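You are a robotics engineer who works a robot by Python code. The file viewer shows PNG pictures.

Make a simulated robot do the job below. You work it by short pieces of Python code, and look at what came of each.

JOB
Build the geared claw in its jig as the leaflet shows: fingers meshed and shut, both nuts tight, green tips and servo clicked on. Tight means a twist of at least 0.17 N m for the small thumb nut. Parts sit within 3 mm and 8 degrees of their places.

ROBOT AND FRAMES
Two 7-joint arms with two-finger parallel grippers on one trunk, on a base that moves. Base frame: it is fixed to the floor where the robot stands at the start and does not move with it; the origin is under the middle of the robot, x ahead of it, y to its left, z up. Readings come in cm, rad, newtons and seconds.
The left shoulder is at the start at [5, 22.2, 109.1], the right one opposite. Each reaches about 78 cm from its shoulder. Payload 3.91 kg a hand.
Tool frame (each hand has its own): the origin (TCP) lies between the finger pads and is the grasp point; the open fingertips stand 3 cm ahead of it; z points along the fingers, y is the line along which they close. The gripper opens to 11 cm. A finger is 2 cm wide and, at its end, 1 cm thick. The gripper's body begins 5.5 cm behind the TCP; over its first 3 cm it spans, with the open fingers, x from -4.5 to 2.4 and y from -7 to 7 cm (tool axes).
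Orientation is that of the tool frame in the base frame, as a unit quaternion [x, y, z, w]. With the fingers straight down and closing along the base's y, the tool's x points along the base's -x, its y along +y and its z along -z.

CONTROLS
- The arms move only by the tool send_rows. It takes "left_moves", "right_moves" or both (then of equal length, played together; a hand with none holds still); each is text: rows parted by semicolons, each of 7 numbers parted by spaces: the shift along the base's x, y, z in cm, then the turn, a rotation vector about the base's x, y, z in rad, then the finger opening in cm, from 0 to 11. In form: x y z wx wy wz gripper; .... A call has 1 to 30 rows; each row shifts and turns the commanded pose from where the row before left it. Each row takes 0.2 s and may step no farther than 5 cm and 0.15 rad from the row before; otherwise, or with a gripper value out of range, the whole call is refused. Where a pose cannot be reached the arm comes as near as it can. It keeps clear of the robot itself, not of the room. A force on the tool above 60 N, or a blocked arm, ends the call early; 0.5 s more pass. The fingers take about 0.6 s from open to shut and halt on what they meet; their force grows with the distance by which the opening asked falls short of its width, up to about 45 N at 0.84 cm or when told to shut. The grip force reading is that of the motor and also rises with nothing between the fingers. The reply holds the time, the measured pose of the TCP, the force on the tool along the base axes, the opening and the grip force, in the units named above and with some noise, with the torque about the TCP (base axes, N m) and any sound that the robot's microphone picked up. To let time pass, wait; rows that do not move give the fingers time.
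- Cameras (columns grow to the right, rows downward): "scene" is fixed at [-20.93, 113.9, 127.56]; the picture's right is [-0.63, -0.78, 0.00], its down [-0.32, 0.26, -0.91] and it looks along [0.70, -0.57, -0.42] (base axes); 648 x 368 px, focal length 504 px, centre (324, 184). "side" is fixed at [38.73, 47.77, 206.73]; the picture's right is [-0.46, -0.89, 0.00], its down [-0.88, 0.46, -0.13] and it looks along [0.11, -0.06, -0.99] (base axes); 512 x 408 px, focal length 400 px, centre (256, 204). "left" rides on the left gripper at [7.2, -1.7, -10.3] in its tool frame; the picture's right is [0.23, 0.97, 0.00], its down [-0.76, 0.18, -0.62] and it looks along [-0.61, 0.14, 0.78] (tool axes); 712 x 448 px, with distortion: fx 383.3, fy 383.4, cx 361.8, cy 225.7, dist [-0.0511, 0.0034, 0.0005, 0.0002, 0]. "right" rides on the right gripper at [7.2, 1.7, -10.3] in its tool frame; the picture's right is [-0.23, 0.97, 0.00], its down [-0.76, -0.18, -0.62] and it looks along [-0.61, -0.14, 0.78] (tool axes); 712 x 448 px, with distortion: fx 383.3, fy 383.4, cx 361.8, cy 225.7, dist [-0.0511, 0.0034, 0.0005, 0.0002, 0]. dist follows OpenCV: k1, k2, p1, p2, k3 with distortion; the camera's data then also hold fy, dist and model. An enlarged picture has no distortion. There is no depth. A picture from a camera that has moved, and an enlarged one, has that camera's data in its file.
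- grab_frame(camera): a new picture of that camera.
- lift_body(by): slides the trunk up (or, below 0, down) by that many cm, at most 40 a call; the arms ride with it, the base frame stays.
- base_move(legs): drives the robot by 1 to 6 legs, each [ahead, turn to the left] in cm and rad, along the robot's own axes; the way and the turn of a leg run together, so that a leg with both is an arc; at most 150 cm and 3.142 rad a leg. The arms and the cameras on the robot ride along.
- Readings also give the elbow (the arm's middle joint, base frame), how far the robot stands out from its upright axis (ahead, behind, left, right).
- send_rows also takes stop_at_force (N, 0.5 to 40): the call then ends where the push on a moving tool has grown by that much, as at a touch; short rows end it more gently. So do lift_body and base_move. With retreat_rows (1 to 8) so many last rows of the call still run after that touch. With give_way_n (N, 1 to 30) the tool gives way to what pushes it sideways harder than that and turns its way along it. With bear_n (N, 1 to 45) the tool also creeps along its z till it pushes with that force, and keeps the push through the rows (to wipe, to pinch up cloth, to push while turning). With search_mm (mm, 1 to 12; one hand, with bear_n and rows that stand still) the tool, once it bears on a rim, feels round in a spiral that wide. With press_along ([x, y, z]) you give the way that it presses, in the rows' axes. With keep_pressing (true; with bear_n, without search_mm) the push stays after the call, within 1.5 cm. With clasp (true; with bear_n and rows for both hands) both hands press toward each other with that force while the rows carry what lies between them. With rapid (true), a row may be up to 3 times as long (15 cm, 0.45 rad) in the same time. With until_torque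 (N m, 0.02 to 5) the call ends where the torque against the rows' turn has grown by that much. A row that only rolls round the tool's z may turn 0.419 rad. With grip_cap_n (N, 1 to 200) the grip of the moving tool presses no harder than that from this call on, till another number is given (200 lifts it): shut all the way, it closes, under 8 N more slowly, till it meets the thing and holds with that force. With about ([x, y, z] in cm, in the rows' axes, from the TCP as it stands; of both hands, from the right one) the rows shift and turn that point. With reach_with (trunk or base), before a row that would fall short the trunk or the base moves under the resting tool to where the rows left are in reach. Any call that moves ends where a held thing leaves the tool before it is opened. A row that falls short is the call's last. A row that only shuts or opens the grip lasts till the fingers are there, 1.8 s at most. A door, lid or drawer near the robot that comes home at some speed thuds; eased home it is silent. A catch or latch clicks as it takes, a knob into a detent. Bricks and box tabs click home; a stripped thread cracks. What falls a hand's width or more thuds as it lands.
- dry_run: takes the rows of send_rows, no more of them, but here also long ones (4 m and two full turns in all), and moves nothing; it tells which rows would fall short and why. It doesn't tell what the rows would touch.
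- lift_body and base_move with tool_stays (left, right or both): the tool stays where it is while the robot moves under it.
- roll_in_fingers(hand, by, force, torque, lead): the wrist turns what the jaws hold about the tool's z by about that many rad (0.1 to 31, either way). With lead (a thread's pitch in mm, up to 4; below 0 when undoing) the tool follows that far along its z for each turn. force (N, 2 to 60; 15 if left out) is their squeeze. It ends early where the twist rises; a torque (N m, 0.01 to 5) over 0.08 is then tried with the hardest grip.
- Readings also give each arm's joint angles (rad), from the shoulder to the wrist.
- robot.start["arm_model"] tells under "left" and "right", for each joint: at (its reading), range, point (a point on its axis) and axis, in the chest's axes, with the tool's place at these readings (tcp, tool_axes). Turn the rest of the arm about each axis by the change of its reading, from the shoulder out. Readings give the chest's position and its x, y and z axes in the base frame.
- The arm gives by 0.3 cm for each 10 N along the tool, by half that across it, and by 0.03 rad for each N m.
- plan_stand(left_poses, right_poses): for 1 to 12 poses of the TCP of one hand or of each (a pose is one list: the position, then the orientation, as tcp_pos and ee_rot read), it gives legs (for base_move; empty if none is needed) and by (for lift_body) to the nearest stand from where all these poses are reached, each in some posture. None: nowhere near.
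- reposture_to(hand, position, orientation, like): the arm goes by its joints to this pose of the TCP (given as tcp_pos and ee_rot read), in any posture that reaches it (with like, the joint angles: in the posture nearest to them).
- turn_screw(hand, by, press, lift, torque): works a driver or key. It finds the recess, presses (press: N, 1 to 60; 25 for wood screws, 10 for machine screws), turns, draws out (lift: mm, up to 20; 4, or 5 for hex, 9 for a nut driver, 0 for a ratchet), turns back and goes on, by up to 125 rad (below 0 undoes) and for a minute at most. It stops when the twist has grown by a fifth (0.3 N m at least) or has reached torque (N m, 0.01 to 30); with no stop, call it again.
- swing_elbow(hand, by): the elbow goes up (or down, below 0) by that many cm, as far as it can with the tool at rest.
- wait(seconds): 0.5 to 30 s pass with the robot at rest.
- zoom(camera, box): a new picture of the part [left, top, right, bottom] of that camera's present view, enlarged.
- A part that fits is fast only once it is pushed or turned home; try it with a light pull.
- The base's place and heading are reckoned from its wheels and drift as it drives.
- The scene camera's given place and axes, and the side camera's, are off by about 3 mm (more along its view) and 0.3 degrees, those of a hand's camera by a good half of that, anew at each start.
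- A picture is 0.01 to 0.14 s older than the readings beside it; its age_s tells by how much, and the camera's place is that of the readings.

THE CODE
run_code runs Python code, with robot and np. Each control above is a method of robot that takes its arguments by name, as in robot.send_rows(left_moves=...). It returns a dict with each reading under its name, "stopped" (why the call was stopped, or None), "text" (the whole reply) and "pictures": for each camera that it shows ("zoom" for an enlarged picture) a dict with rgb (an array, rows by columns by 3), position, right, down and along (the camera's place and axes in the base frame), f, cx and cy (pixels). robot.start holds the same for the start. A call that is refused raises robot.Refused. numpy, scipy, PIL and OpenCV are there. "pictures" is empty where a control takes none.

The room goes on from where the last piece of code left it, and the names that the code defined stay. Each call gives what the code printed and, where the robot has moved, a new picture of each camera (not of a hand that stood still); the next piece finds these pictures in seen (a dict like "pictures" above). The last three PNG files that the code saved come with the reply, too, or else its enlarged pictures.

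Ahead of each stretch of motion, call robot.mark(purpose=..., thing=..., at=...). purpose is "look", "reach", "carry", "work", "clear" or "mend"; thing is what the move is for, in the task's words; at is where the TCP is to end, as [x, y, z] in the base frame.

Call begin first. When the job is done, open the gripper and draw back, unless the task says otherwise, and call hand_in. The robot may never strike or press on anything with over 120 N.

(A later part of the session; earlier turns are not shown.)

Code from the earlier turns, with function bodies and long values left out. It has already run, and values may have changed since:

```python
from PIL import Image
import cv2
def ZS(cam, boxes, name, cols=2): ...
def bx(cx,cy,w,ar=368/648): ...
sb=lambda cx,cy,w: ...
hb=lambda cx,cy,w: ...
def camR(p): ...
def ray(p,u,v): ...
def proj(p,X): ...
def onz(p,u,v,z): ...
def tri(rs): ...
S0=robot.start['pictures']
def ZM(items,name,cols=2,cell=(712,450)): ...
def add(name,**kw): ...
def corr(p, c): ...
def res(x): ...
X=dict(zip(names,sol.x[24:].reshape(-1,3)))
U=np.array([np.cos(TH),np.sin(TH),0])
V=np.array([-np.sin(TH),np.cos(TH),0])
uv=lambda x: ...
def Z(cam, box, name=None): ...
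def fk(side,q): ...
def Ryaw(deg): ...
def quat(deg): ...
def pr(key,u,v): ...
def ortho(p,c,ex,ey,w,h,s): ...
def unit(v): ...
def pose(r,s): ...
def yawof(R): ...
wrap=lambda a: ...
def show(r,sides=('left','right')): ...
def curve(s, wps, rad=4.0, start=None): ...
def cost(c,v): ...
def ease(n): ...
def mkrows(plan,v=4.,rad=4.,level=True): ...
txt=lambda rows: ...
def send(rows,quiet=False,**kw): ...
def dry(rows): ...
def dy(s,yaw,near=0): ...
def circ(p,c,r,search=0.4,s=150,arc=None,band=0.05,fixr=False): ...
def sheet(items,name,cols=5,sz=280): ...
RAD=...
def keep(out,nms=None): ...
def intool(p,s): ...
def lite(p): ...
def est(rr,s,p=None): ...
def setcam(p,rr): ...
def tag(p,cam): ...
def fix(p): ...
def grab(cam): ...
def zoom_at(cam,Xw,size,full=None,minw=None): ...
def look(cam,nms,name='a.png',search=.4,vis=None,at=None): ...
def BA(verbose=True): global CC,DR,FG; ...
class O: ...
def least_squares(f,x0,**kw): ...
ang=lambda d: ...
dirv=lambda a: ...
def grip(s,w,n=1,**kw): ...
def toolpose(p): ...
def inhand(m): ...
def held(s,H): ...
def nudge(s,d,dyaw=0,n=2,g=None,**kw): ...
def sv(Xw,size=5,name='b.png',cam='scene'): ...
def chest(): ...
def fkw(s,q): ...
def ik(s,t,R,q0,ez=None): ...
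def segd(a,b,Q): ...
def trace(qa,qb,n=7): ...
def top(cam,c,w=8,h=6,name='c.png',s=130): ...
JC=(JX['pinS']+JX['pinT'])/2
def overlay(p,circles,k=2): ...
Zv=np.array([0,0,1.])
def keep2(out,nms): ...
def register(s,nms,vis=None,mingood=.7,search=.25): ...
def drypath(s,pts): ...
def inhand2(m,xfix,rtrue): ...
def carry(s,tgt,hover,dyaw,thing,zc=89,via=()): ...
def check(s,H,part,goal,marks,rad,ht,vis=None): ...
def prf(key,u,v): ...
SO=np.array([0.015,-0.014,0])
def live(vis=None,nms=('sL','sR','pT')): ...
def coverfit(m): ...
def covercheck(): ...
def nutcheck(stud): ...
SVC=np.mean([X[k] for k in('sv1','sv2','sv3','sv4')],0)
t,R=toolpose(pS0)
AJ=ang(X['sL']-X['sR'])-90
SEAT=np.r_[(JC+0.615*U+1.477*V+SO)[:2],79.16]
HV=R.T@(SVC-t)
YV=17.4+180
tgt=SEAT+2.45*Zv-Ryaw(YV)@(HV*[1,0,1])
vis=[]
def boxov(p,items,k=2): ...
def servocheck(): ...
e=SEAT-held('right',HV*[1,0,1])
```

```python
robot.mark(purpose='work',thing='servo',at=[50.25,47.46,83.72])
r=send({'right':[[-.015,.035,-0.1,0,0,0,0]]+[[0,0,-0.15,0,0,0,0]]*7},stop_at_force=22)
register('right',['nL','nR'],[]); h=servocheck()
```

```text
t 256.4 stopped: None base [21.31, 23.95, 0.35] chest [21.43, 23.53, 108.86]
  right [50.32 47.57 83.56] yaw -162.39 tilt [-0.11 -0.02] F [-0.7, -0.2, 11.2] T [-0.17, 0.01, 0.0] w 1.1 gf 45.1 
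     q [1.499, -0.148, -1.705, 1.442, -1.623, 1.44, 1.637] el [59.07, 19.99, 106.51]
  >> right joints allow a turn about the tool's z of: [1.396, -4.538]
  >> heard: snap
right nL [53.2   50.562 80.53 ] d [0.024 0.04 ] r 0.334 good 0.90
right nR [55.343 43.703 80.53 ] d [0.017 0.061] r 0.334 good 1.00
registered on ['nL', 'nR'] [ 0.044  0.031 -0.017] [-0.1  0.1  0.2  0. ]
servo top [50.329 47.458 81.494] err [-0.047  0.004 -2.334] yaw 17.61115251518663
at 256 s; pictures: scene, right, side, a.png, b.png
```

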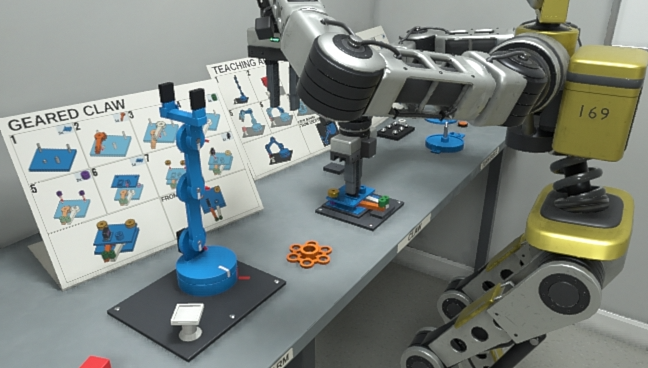

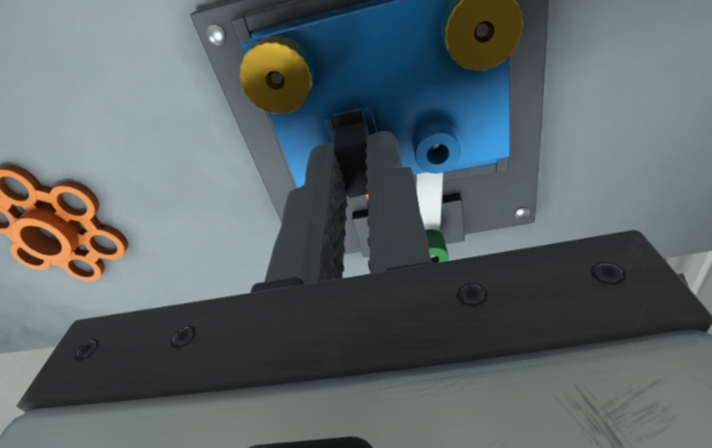

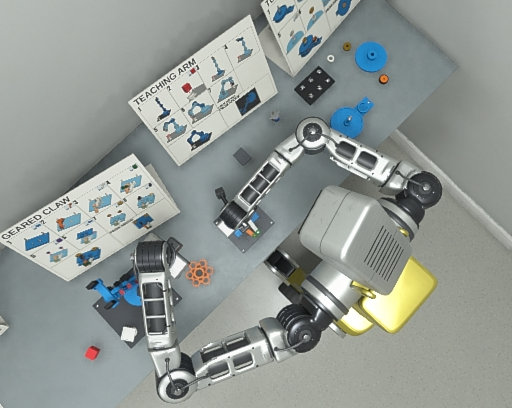

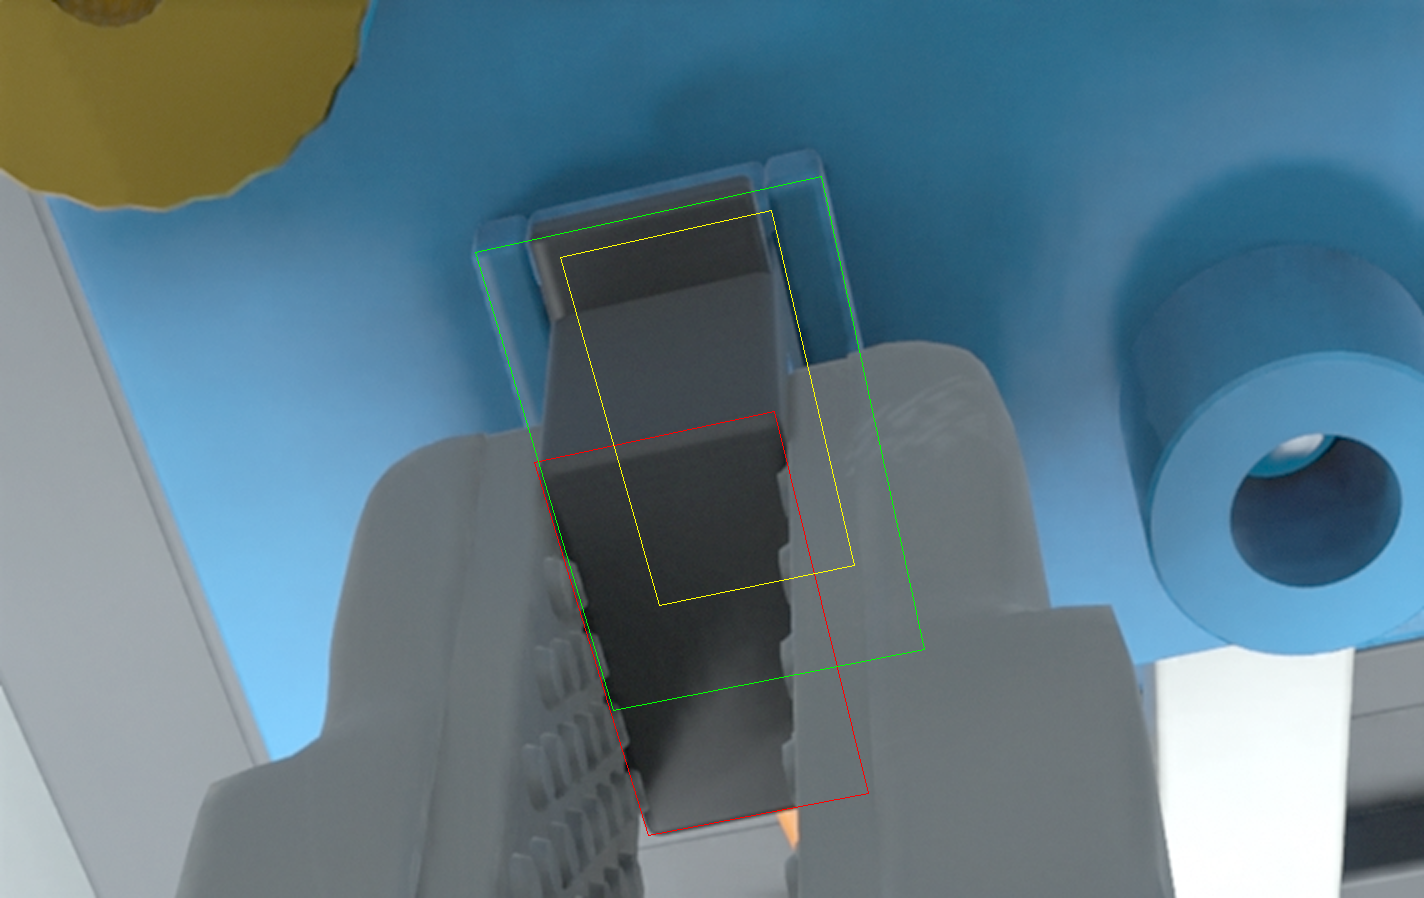

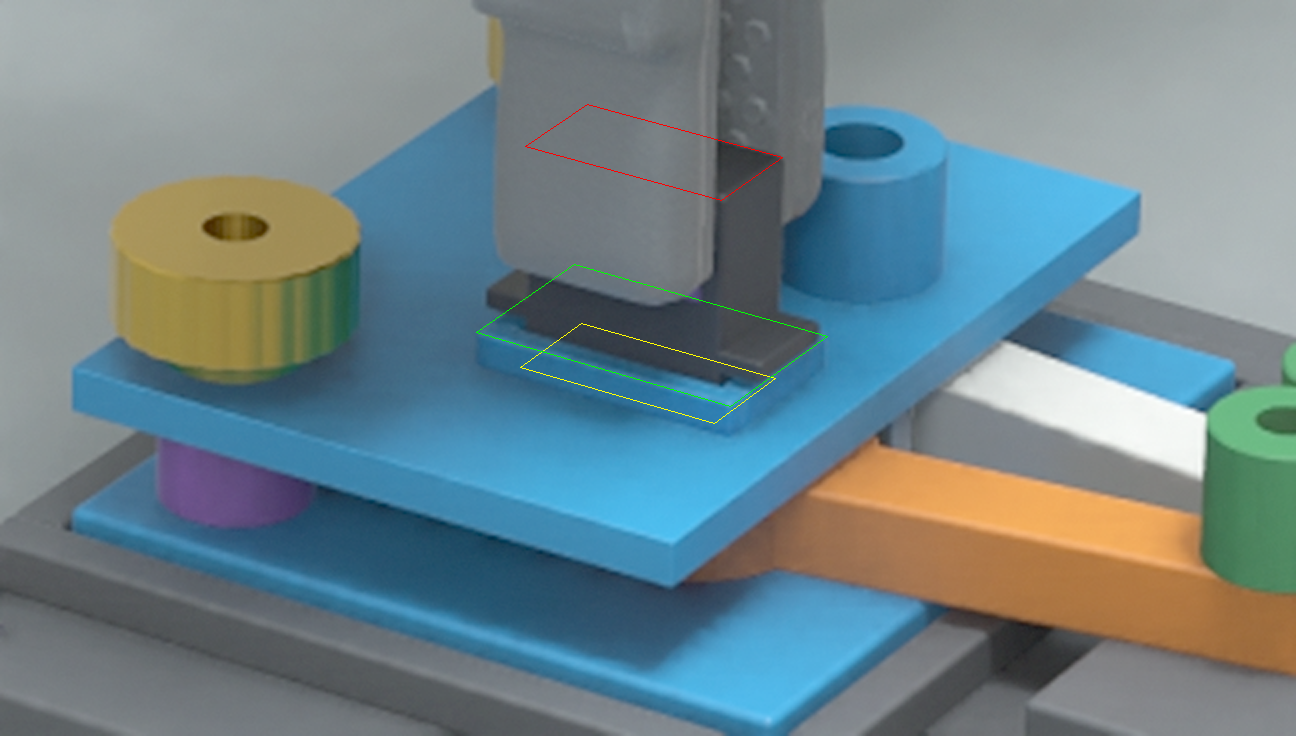

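```python
pa=zoom_at('scene',SEAT,4,minw=70)
r=send({'right':[[0,0,0.3,0,0,0,0],[0,0,0.2,0,0,0,0],[0,0,0.12,0,0,0,0]]})
pb=zoom_at('scene',SEAT,4,minw=70)
Image.fromarray(np.hstack([pa['rgb'],pb['rgb']])).save('a.png')
ga,gb=[cv2.cvtColor(p['rgb'],cv2.COLOR_RGB2GRAY).astype(np.float32) for p in(pa,pb)]
for nm,pt in [('servo tab',SEAT-1.3*dirv(AJ)+.6*Zv),('nut L',X['nL']),('boss',X['cB']),('tip',X['oT'])]:
    u,v=np.int32(proj(fix(pa),pt)); w=22
    sh_,_=cv2.phaseCorrelate(ga[v-w:v+w,u-w:u+w].copy(),gb[v-w:v+w,u-w:u+w].copy(),cv2.createHanningWindow((2*w,2*w),cv2.CV_32F)); print(nm,'rose by %.3f cm'%(-sh_[1]*109/pa['f']/.9))
```

```text
t 257.5 stopped: None base [21.3, 23.96, 0.35] chest [21.48, 23.56, 108.84]
  right [50.31 47.44 83.77] yaw -162.39 tilt [-0.24  0.08] F [0.3, -0.2, -2.3] T [-0.04, 0.04, 0.01] w 1.1 gf 44.8 
     q [1.503, -0.145, -1.702, 1.447, -1.62, 1.44, 1.639] el [58.74, 19.97, 106.58]
  >> right joints allow a turn about the tool's z of: [1.396, -4.538]
servo tab rose by 0.131 cm
nut L rose by 0.133 cm
boss rose by 0.079 cm
tip rose by 0.058 cm
at 257 s; pictures: scene, side, a.png
```

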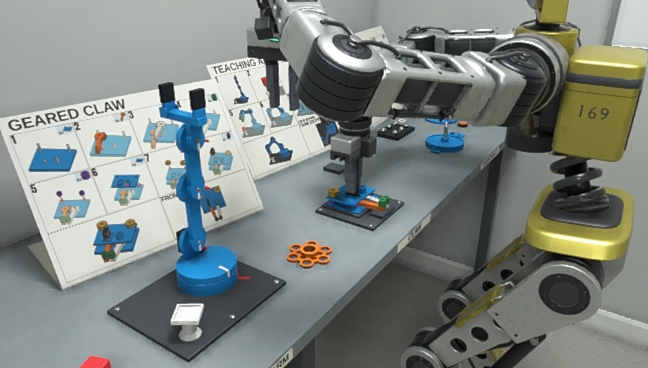

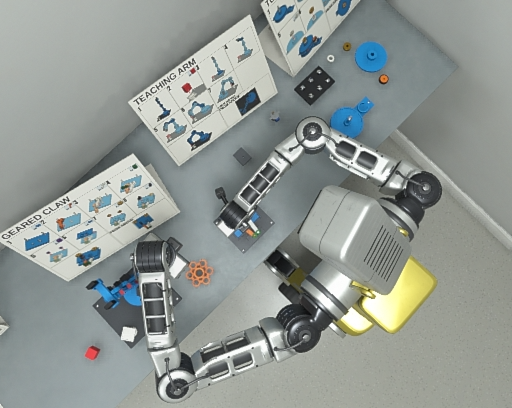

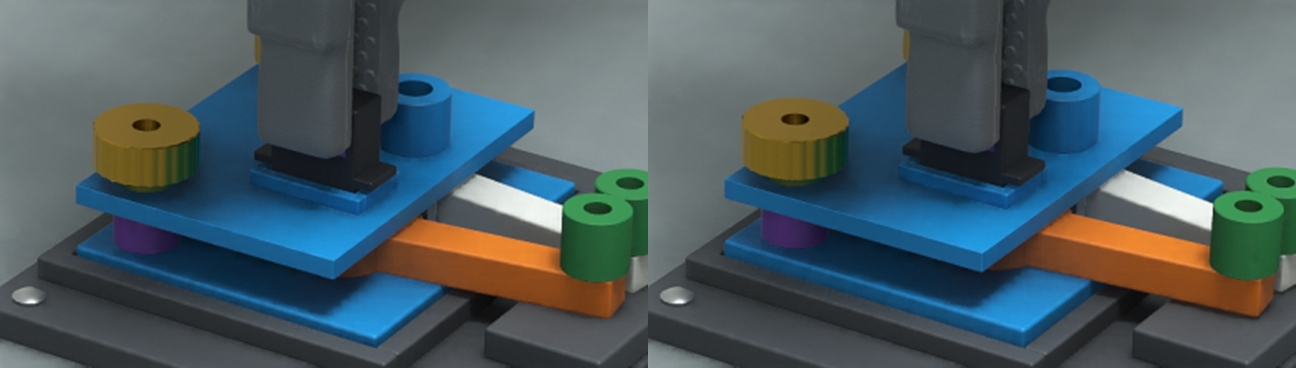

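```python
robot.mark(purpose='clear',thing='servo',at=[57,30,100])
r=send({'right':[[0,0,-0.12,0,0,0,0],[0,0,-0.12,0,0,0,0],[0,0,0,0,0,0,2.0]]})
t0=pose(r,'right')[0]
r=send(mkrows({'right':[(t0[0],t0[1],91,0,3),(57,30,100,0,6)]},v=3.5,rad=3))
vis=[]; live(vis,('sL','sR','oT','wT'))
AJ=ang(X['sL']-X['sR'])-90; mid=(X['sL']+X['sR'])/2-4.2*dirv(AJ)
for k in('oT','wT'): print(k,'along %.2f across %.2f'%((X[k]-mid)@dirv(AJ),(X[k]-mid)@dirv(AJ+90)))
print('gap',np.linalg.norm(X['oT']-X['wT']),'AJ',AJ)
X['nR']=np.r_[X['sR'][:2],80.53]; X['nL']=np.r_[X['sL'][:2],80.53]
a=look('scene',['nL','nR','oT','wT'],vis=vis,search=.3)
for k,v in a.items():
    o,d=ray(fix(v['p']),*v['px']); print(k,'height',tri([(o,d),(X[k],Zv)]))
sheet(vis,'c.png',4,200)
p=top('side',np.r_[(JC-1.0*U)[:2],79.5],11,14,'a.png',65); p=sv(X['pT'],5)
```

```text
t 258.4 stopped: None base [21.3, 23.96, 0.35] chest [21.46, 23.56, 108.85]
  right [50.25 47.41 83.46] yaw -162.51 tilt [ 0.02 -0.11] F [0.6, 0.5, 0.6] T [0.0, 0.01, -0.02] w 1.98 gf 0.0 
     q [1.499, -0.15, -1.709, 1.443, -1.625, 1.438, 1.639] el [59.13, 20.19, 106.32]
  >> right joints allow a turn about the tool's z of: [1.396, -4.538]
t 260.9 stopped: None base [21.3, 23.96, 0.35] chest [21.46, 23.56, 108.85]
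  right [ 56.98  30.11 100.23] yaw -162.51 tilt [0.04 0.47] F [0.4, -0.4, 1.0] T [-0.02, 0.01, 0.01] w 5.91 gf 0.1 
     q [1.756, 0.482, -1.415, 1.957, -1.328, 1.723, 1.545] el [63.08, 2.32, 114.14]
  >> right joints allow a turn about the tool's z of: [2.094, -4.538]
side sL [53.141 50.556 80.249] d [-0.035  0.034] r 0.232 good 1.00
side sR [55.275 43.672 80.244] d [-0.051  0.03 ] r 0.229 good 0.83
side oT [44.115 44.678 80.06 ] d [-0.023  0.012] r 0.310 good 0.87
side wT [44.568 43.173 80.06 ] d [-0.03   0.009] r 0.323 good 0.79
oT along -6.16 across 0.66
wT along -6.17 across -0.91
gap 1.5720358530852545 AJ 17.227777377236194
scene nL [53.134 50.556 80.53 ] d [-0.022  0.013] r 0.313 good 0.76
scene nR [55.262 43.682 80.53 ] d [-0.029  0.024] r 0.306 good 0.60
scene oT [44.114 44.687 80.06 ] d [-0.017  0.023] r 0.304 good 0.77
scene wT [44.554 43.193 80.06 ] d [-0.029  0.035] r 0.306 good 0.79
nL height (array([53.155, 50.541, 80.519]), [0.002, 0.002])
nR height (array([55.29 , 43.658, 80.515]), [0.001, 0.001])
oT height (array([44.132, 44.666, 80.047]), [0.002, 0.002])
wT height (array([44.584, 43.16 , 80.04 ]), [0.001, 0.001])
at 261 s; pictures: scene, right, side, c.png, a.png, b.png
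```

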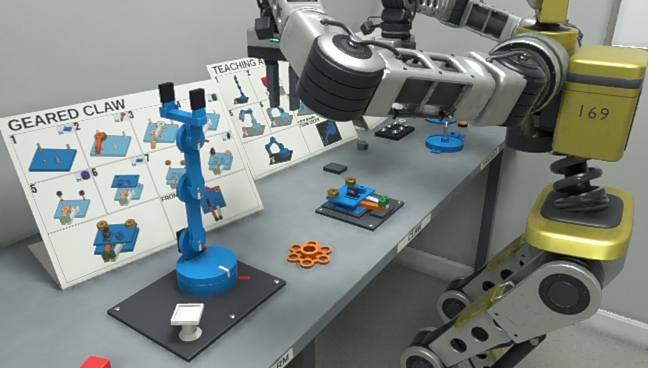

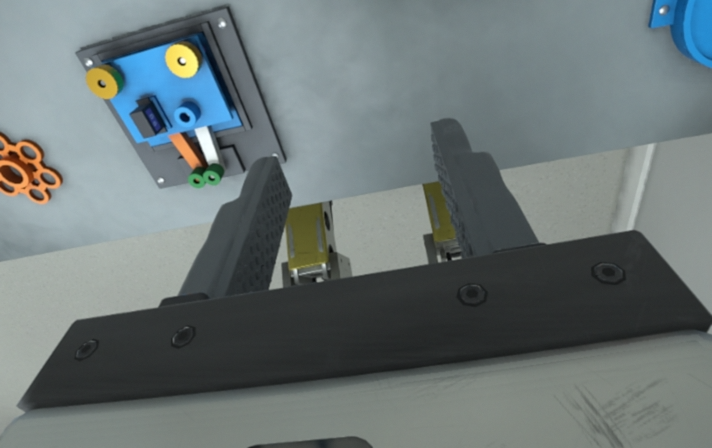

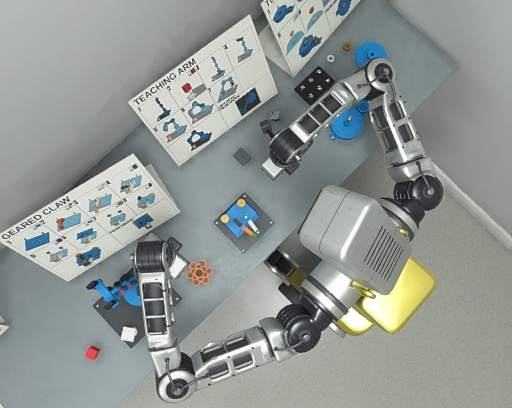

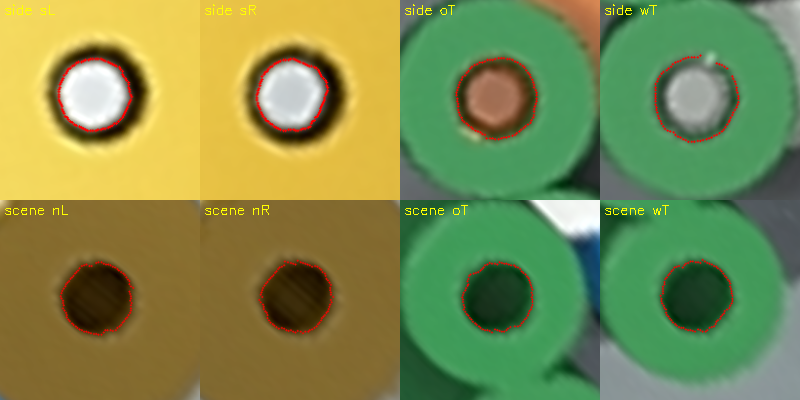

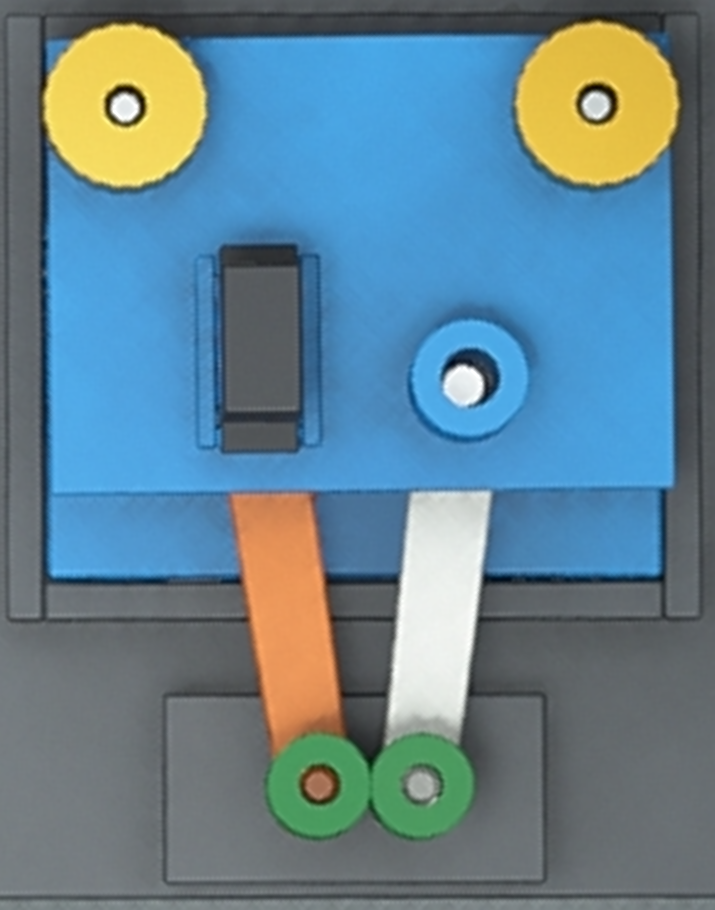

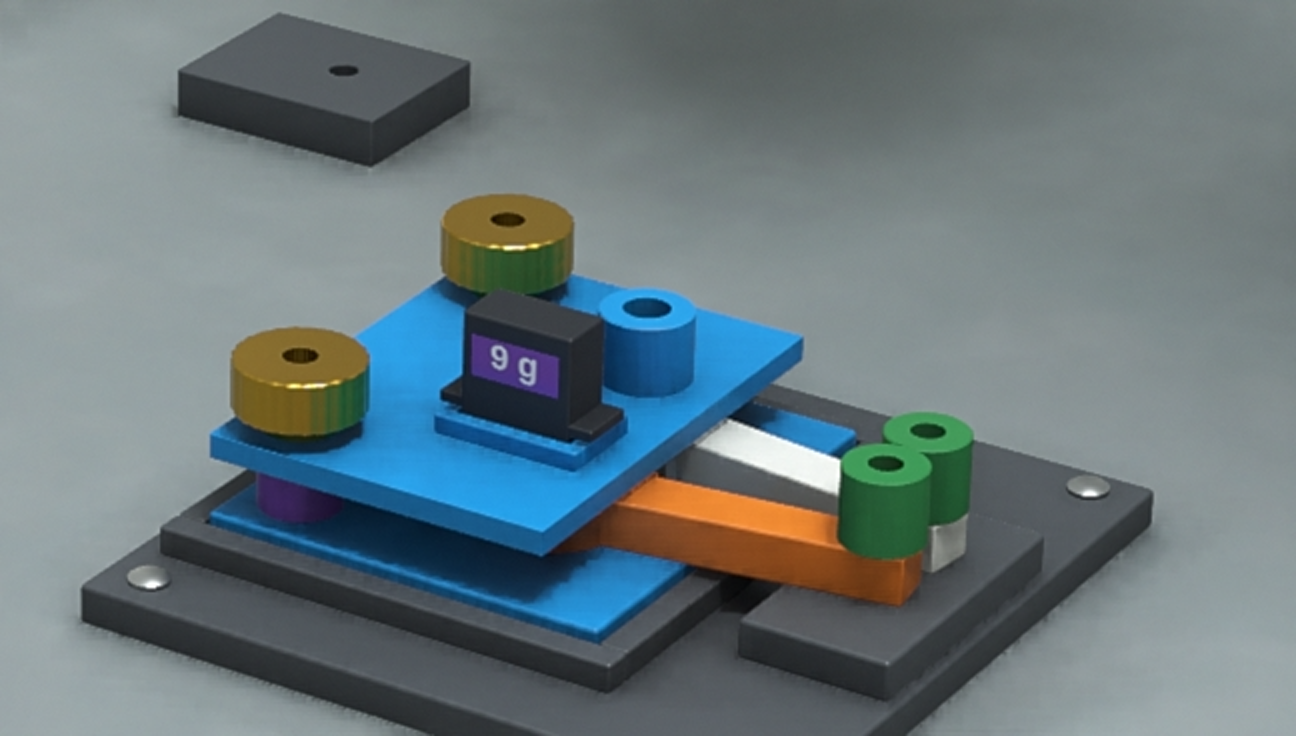

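```python
X['nL'][2]=X['nR'][2]=80.52; X['oT'][2]=X['wT'][2]=80.045
a=look('right',['nL','nR','oT','wT'],search=.35)
A2=ang(a['nL']['c']-a['nR']['c'])-90; mid=(a['nL']['c']+a['nR']['c'])/2-4.2*dirv(A2)
for k,n in(('oT',.867),('wT',-.867)):
    al,ac=(a[k]['c']-mid)@dirv(A2),(a[k]['c']-mid)@dirv(A2+90); print(k,'along %.3f across %.3f off %.2f mm'%(al,ac,10*np.hypot(al+6.157,ac-n)))
Image.fromarray(np.hstack([S0['side']['rgb'],grab('side')['rgb']])).resize((1536,612)).save('b.png')
```

```text
right nL [53.152 50.62  80.52 ] d [-0.004  0.078] r 0.333 good 0.87
right nR [55.281 43.72  80.52 ] d [-0.01   0.061] r 0.331 good 0.87
right oT [44.12  44.729 80.045] d [-0.01   0.064] r 0.320 good 0.98
right wT [44.573 43.223 80.045] d [-0.01   0.064] r 0.322 good 0.98
oT along -6.168 across 0.643 off 2.24 mm
wT along -6.179 across -0.929 off 0.65 mm
at 261 s; pictures: a.png, b.png
```

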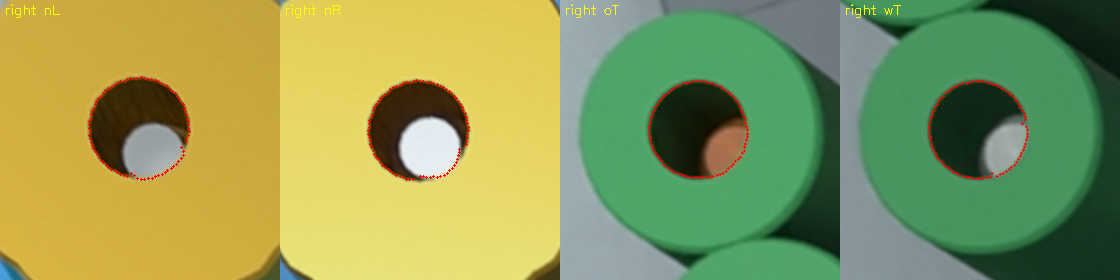

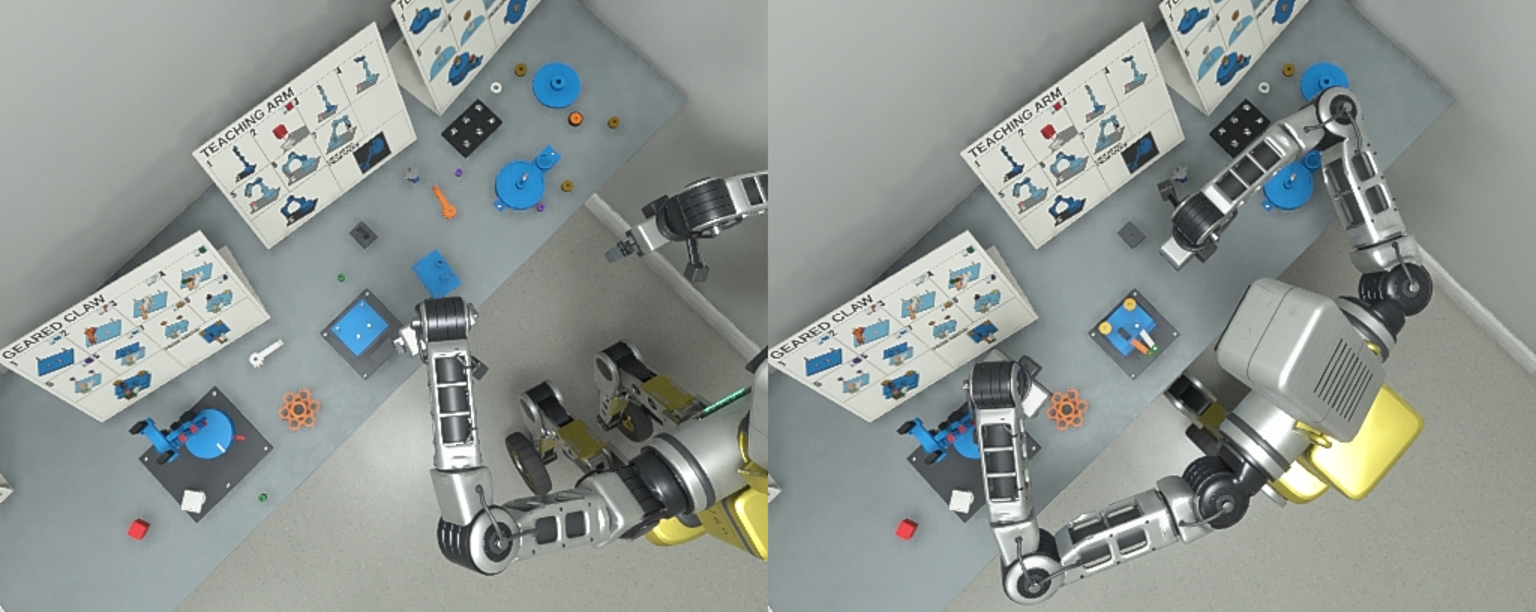

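```python
r=show(robot.wait(seconds=2.5))
a=look('right',['nL','nR','oT','wT'],search=.35)
A2=ang(a['nL']['c']-a['nR']['c'])-90; mid=(a['nL']['c']+a['nR']['c'])/2-4.2*dirv(A2)
for k,n in(('oT',.867),('wT',-.867)):
    al,ac=(a[k]['c']-mid)@dirv(A2),(a[k]['c']-mid)@dirv(A2+90); print(k,'along %.3f across %.3f off %.2f mm'%(al,ac,10*np.hypot(al+6.157,ac-n)))
```

```text
t 263.4 stopped: None base [21.3, 23.96, 0.35] chest [21.46, 23.56, 108.85]
  left [ 47.78  66.05 105.99] yaw -66.01 tilt [0.16 0.03] F [0.4, 0.3, 0.0] T [-0.01, 0.0, -0.01] w 2.84 gf 0.0 
     q [1.918, 1.124, -1.456, 1.836, 1.84, -1.941, -0.726] el [22.71, 75.14, 114.05]
  right [ 56.98  30.11 100.23] yaw -162.39 tilt [-0.04  0.23] F [0.9, 0.5, -0.2] T [0.03, 0.0, 0.0] w 5.91 gf 0.1 
     q [1.756, 0.48, -1.415, 1.955, -1.328, 1.723, 1.545] el [63.08, 2.32, 114.14]
right nL [53.117 50.623 80.52 ] d [-0.039  0.081] r 0.333 good 0.92
right nR [55.251 43.725 80.52 ] d [-0.039  0.067] r 0.330 good 0.86
right oT [44.079 44.723 80.045] d [-0.051  0.059] r 0.320 good 0.97
right wT [44.54  43.218 80.045] d [-0.043  0.059] r 0.323 good 0.98
oT along -6.178 across 0.646 off 2.22 mm
wT along -6.183 across -0.929 off 0.67 mm
at 263 s; pictures: scene, side, a.png
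```

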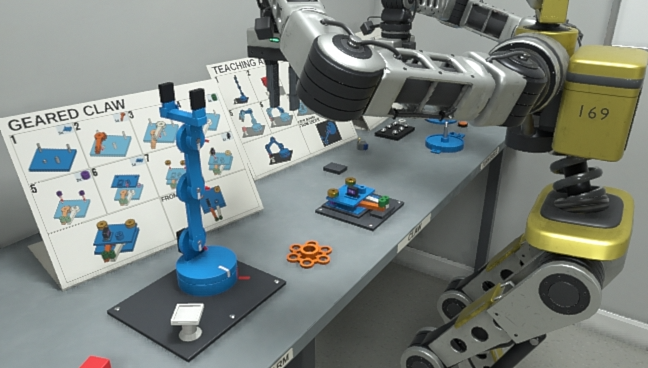

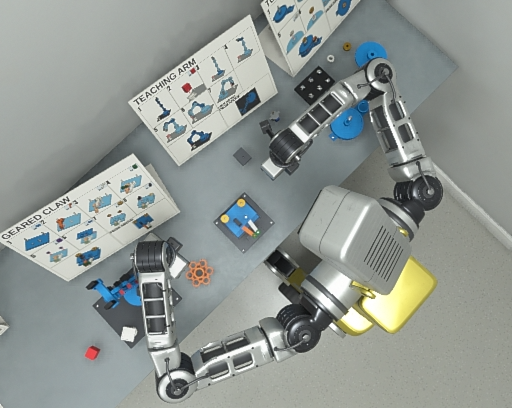

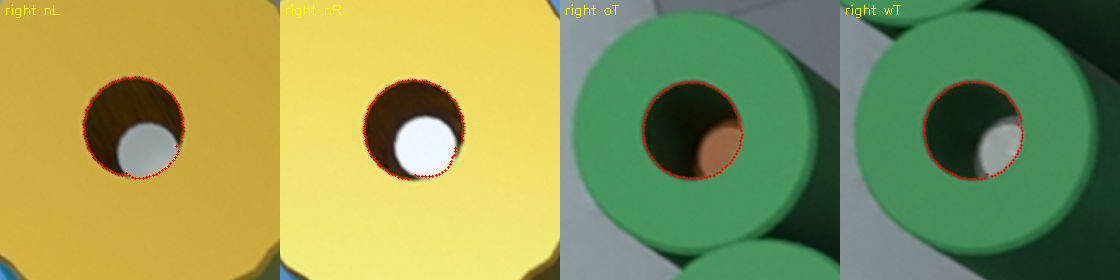

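Request:
hand_in()

```text
Handed in.
```

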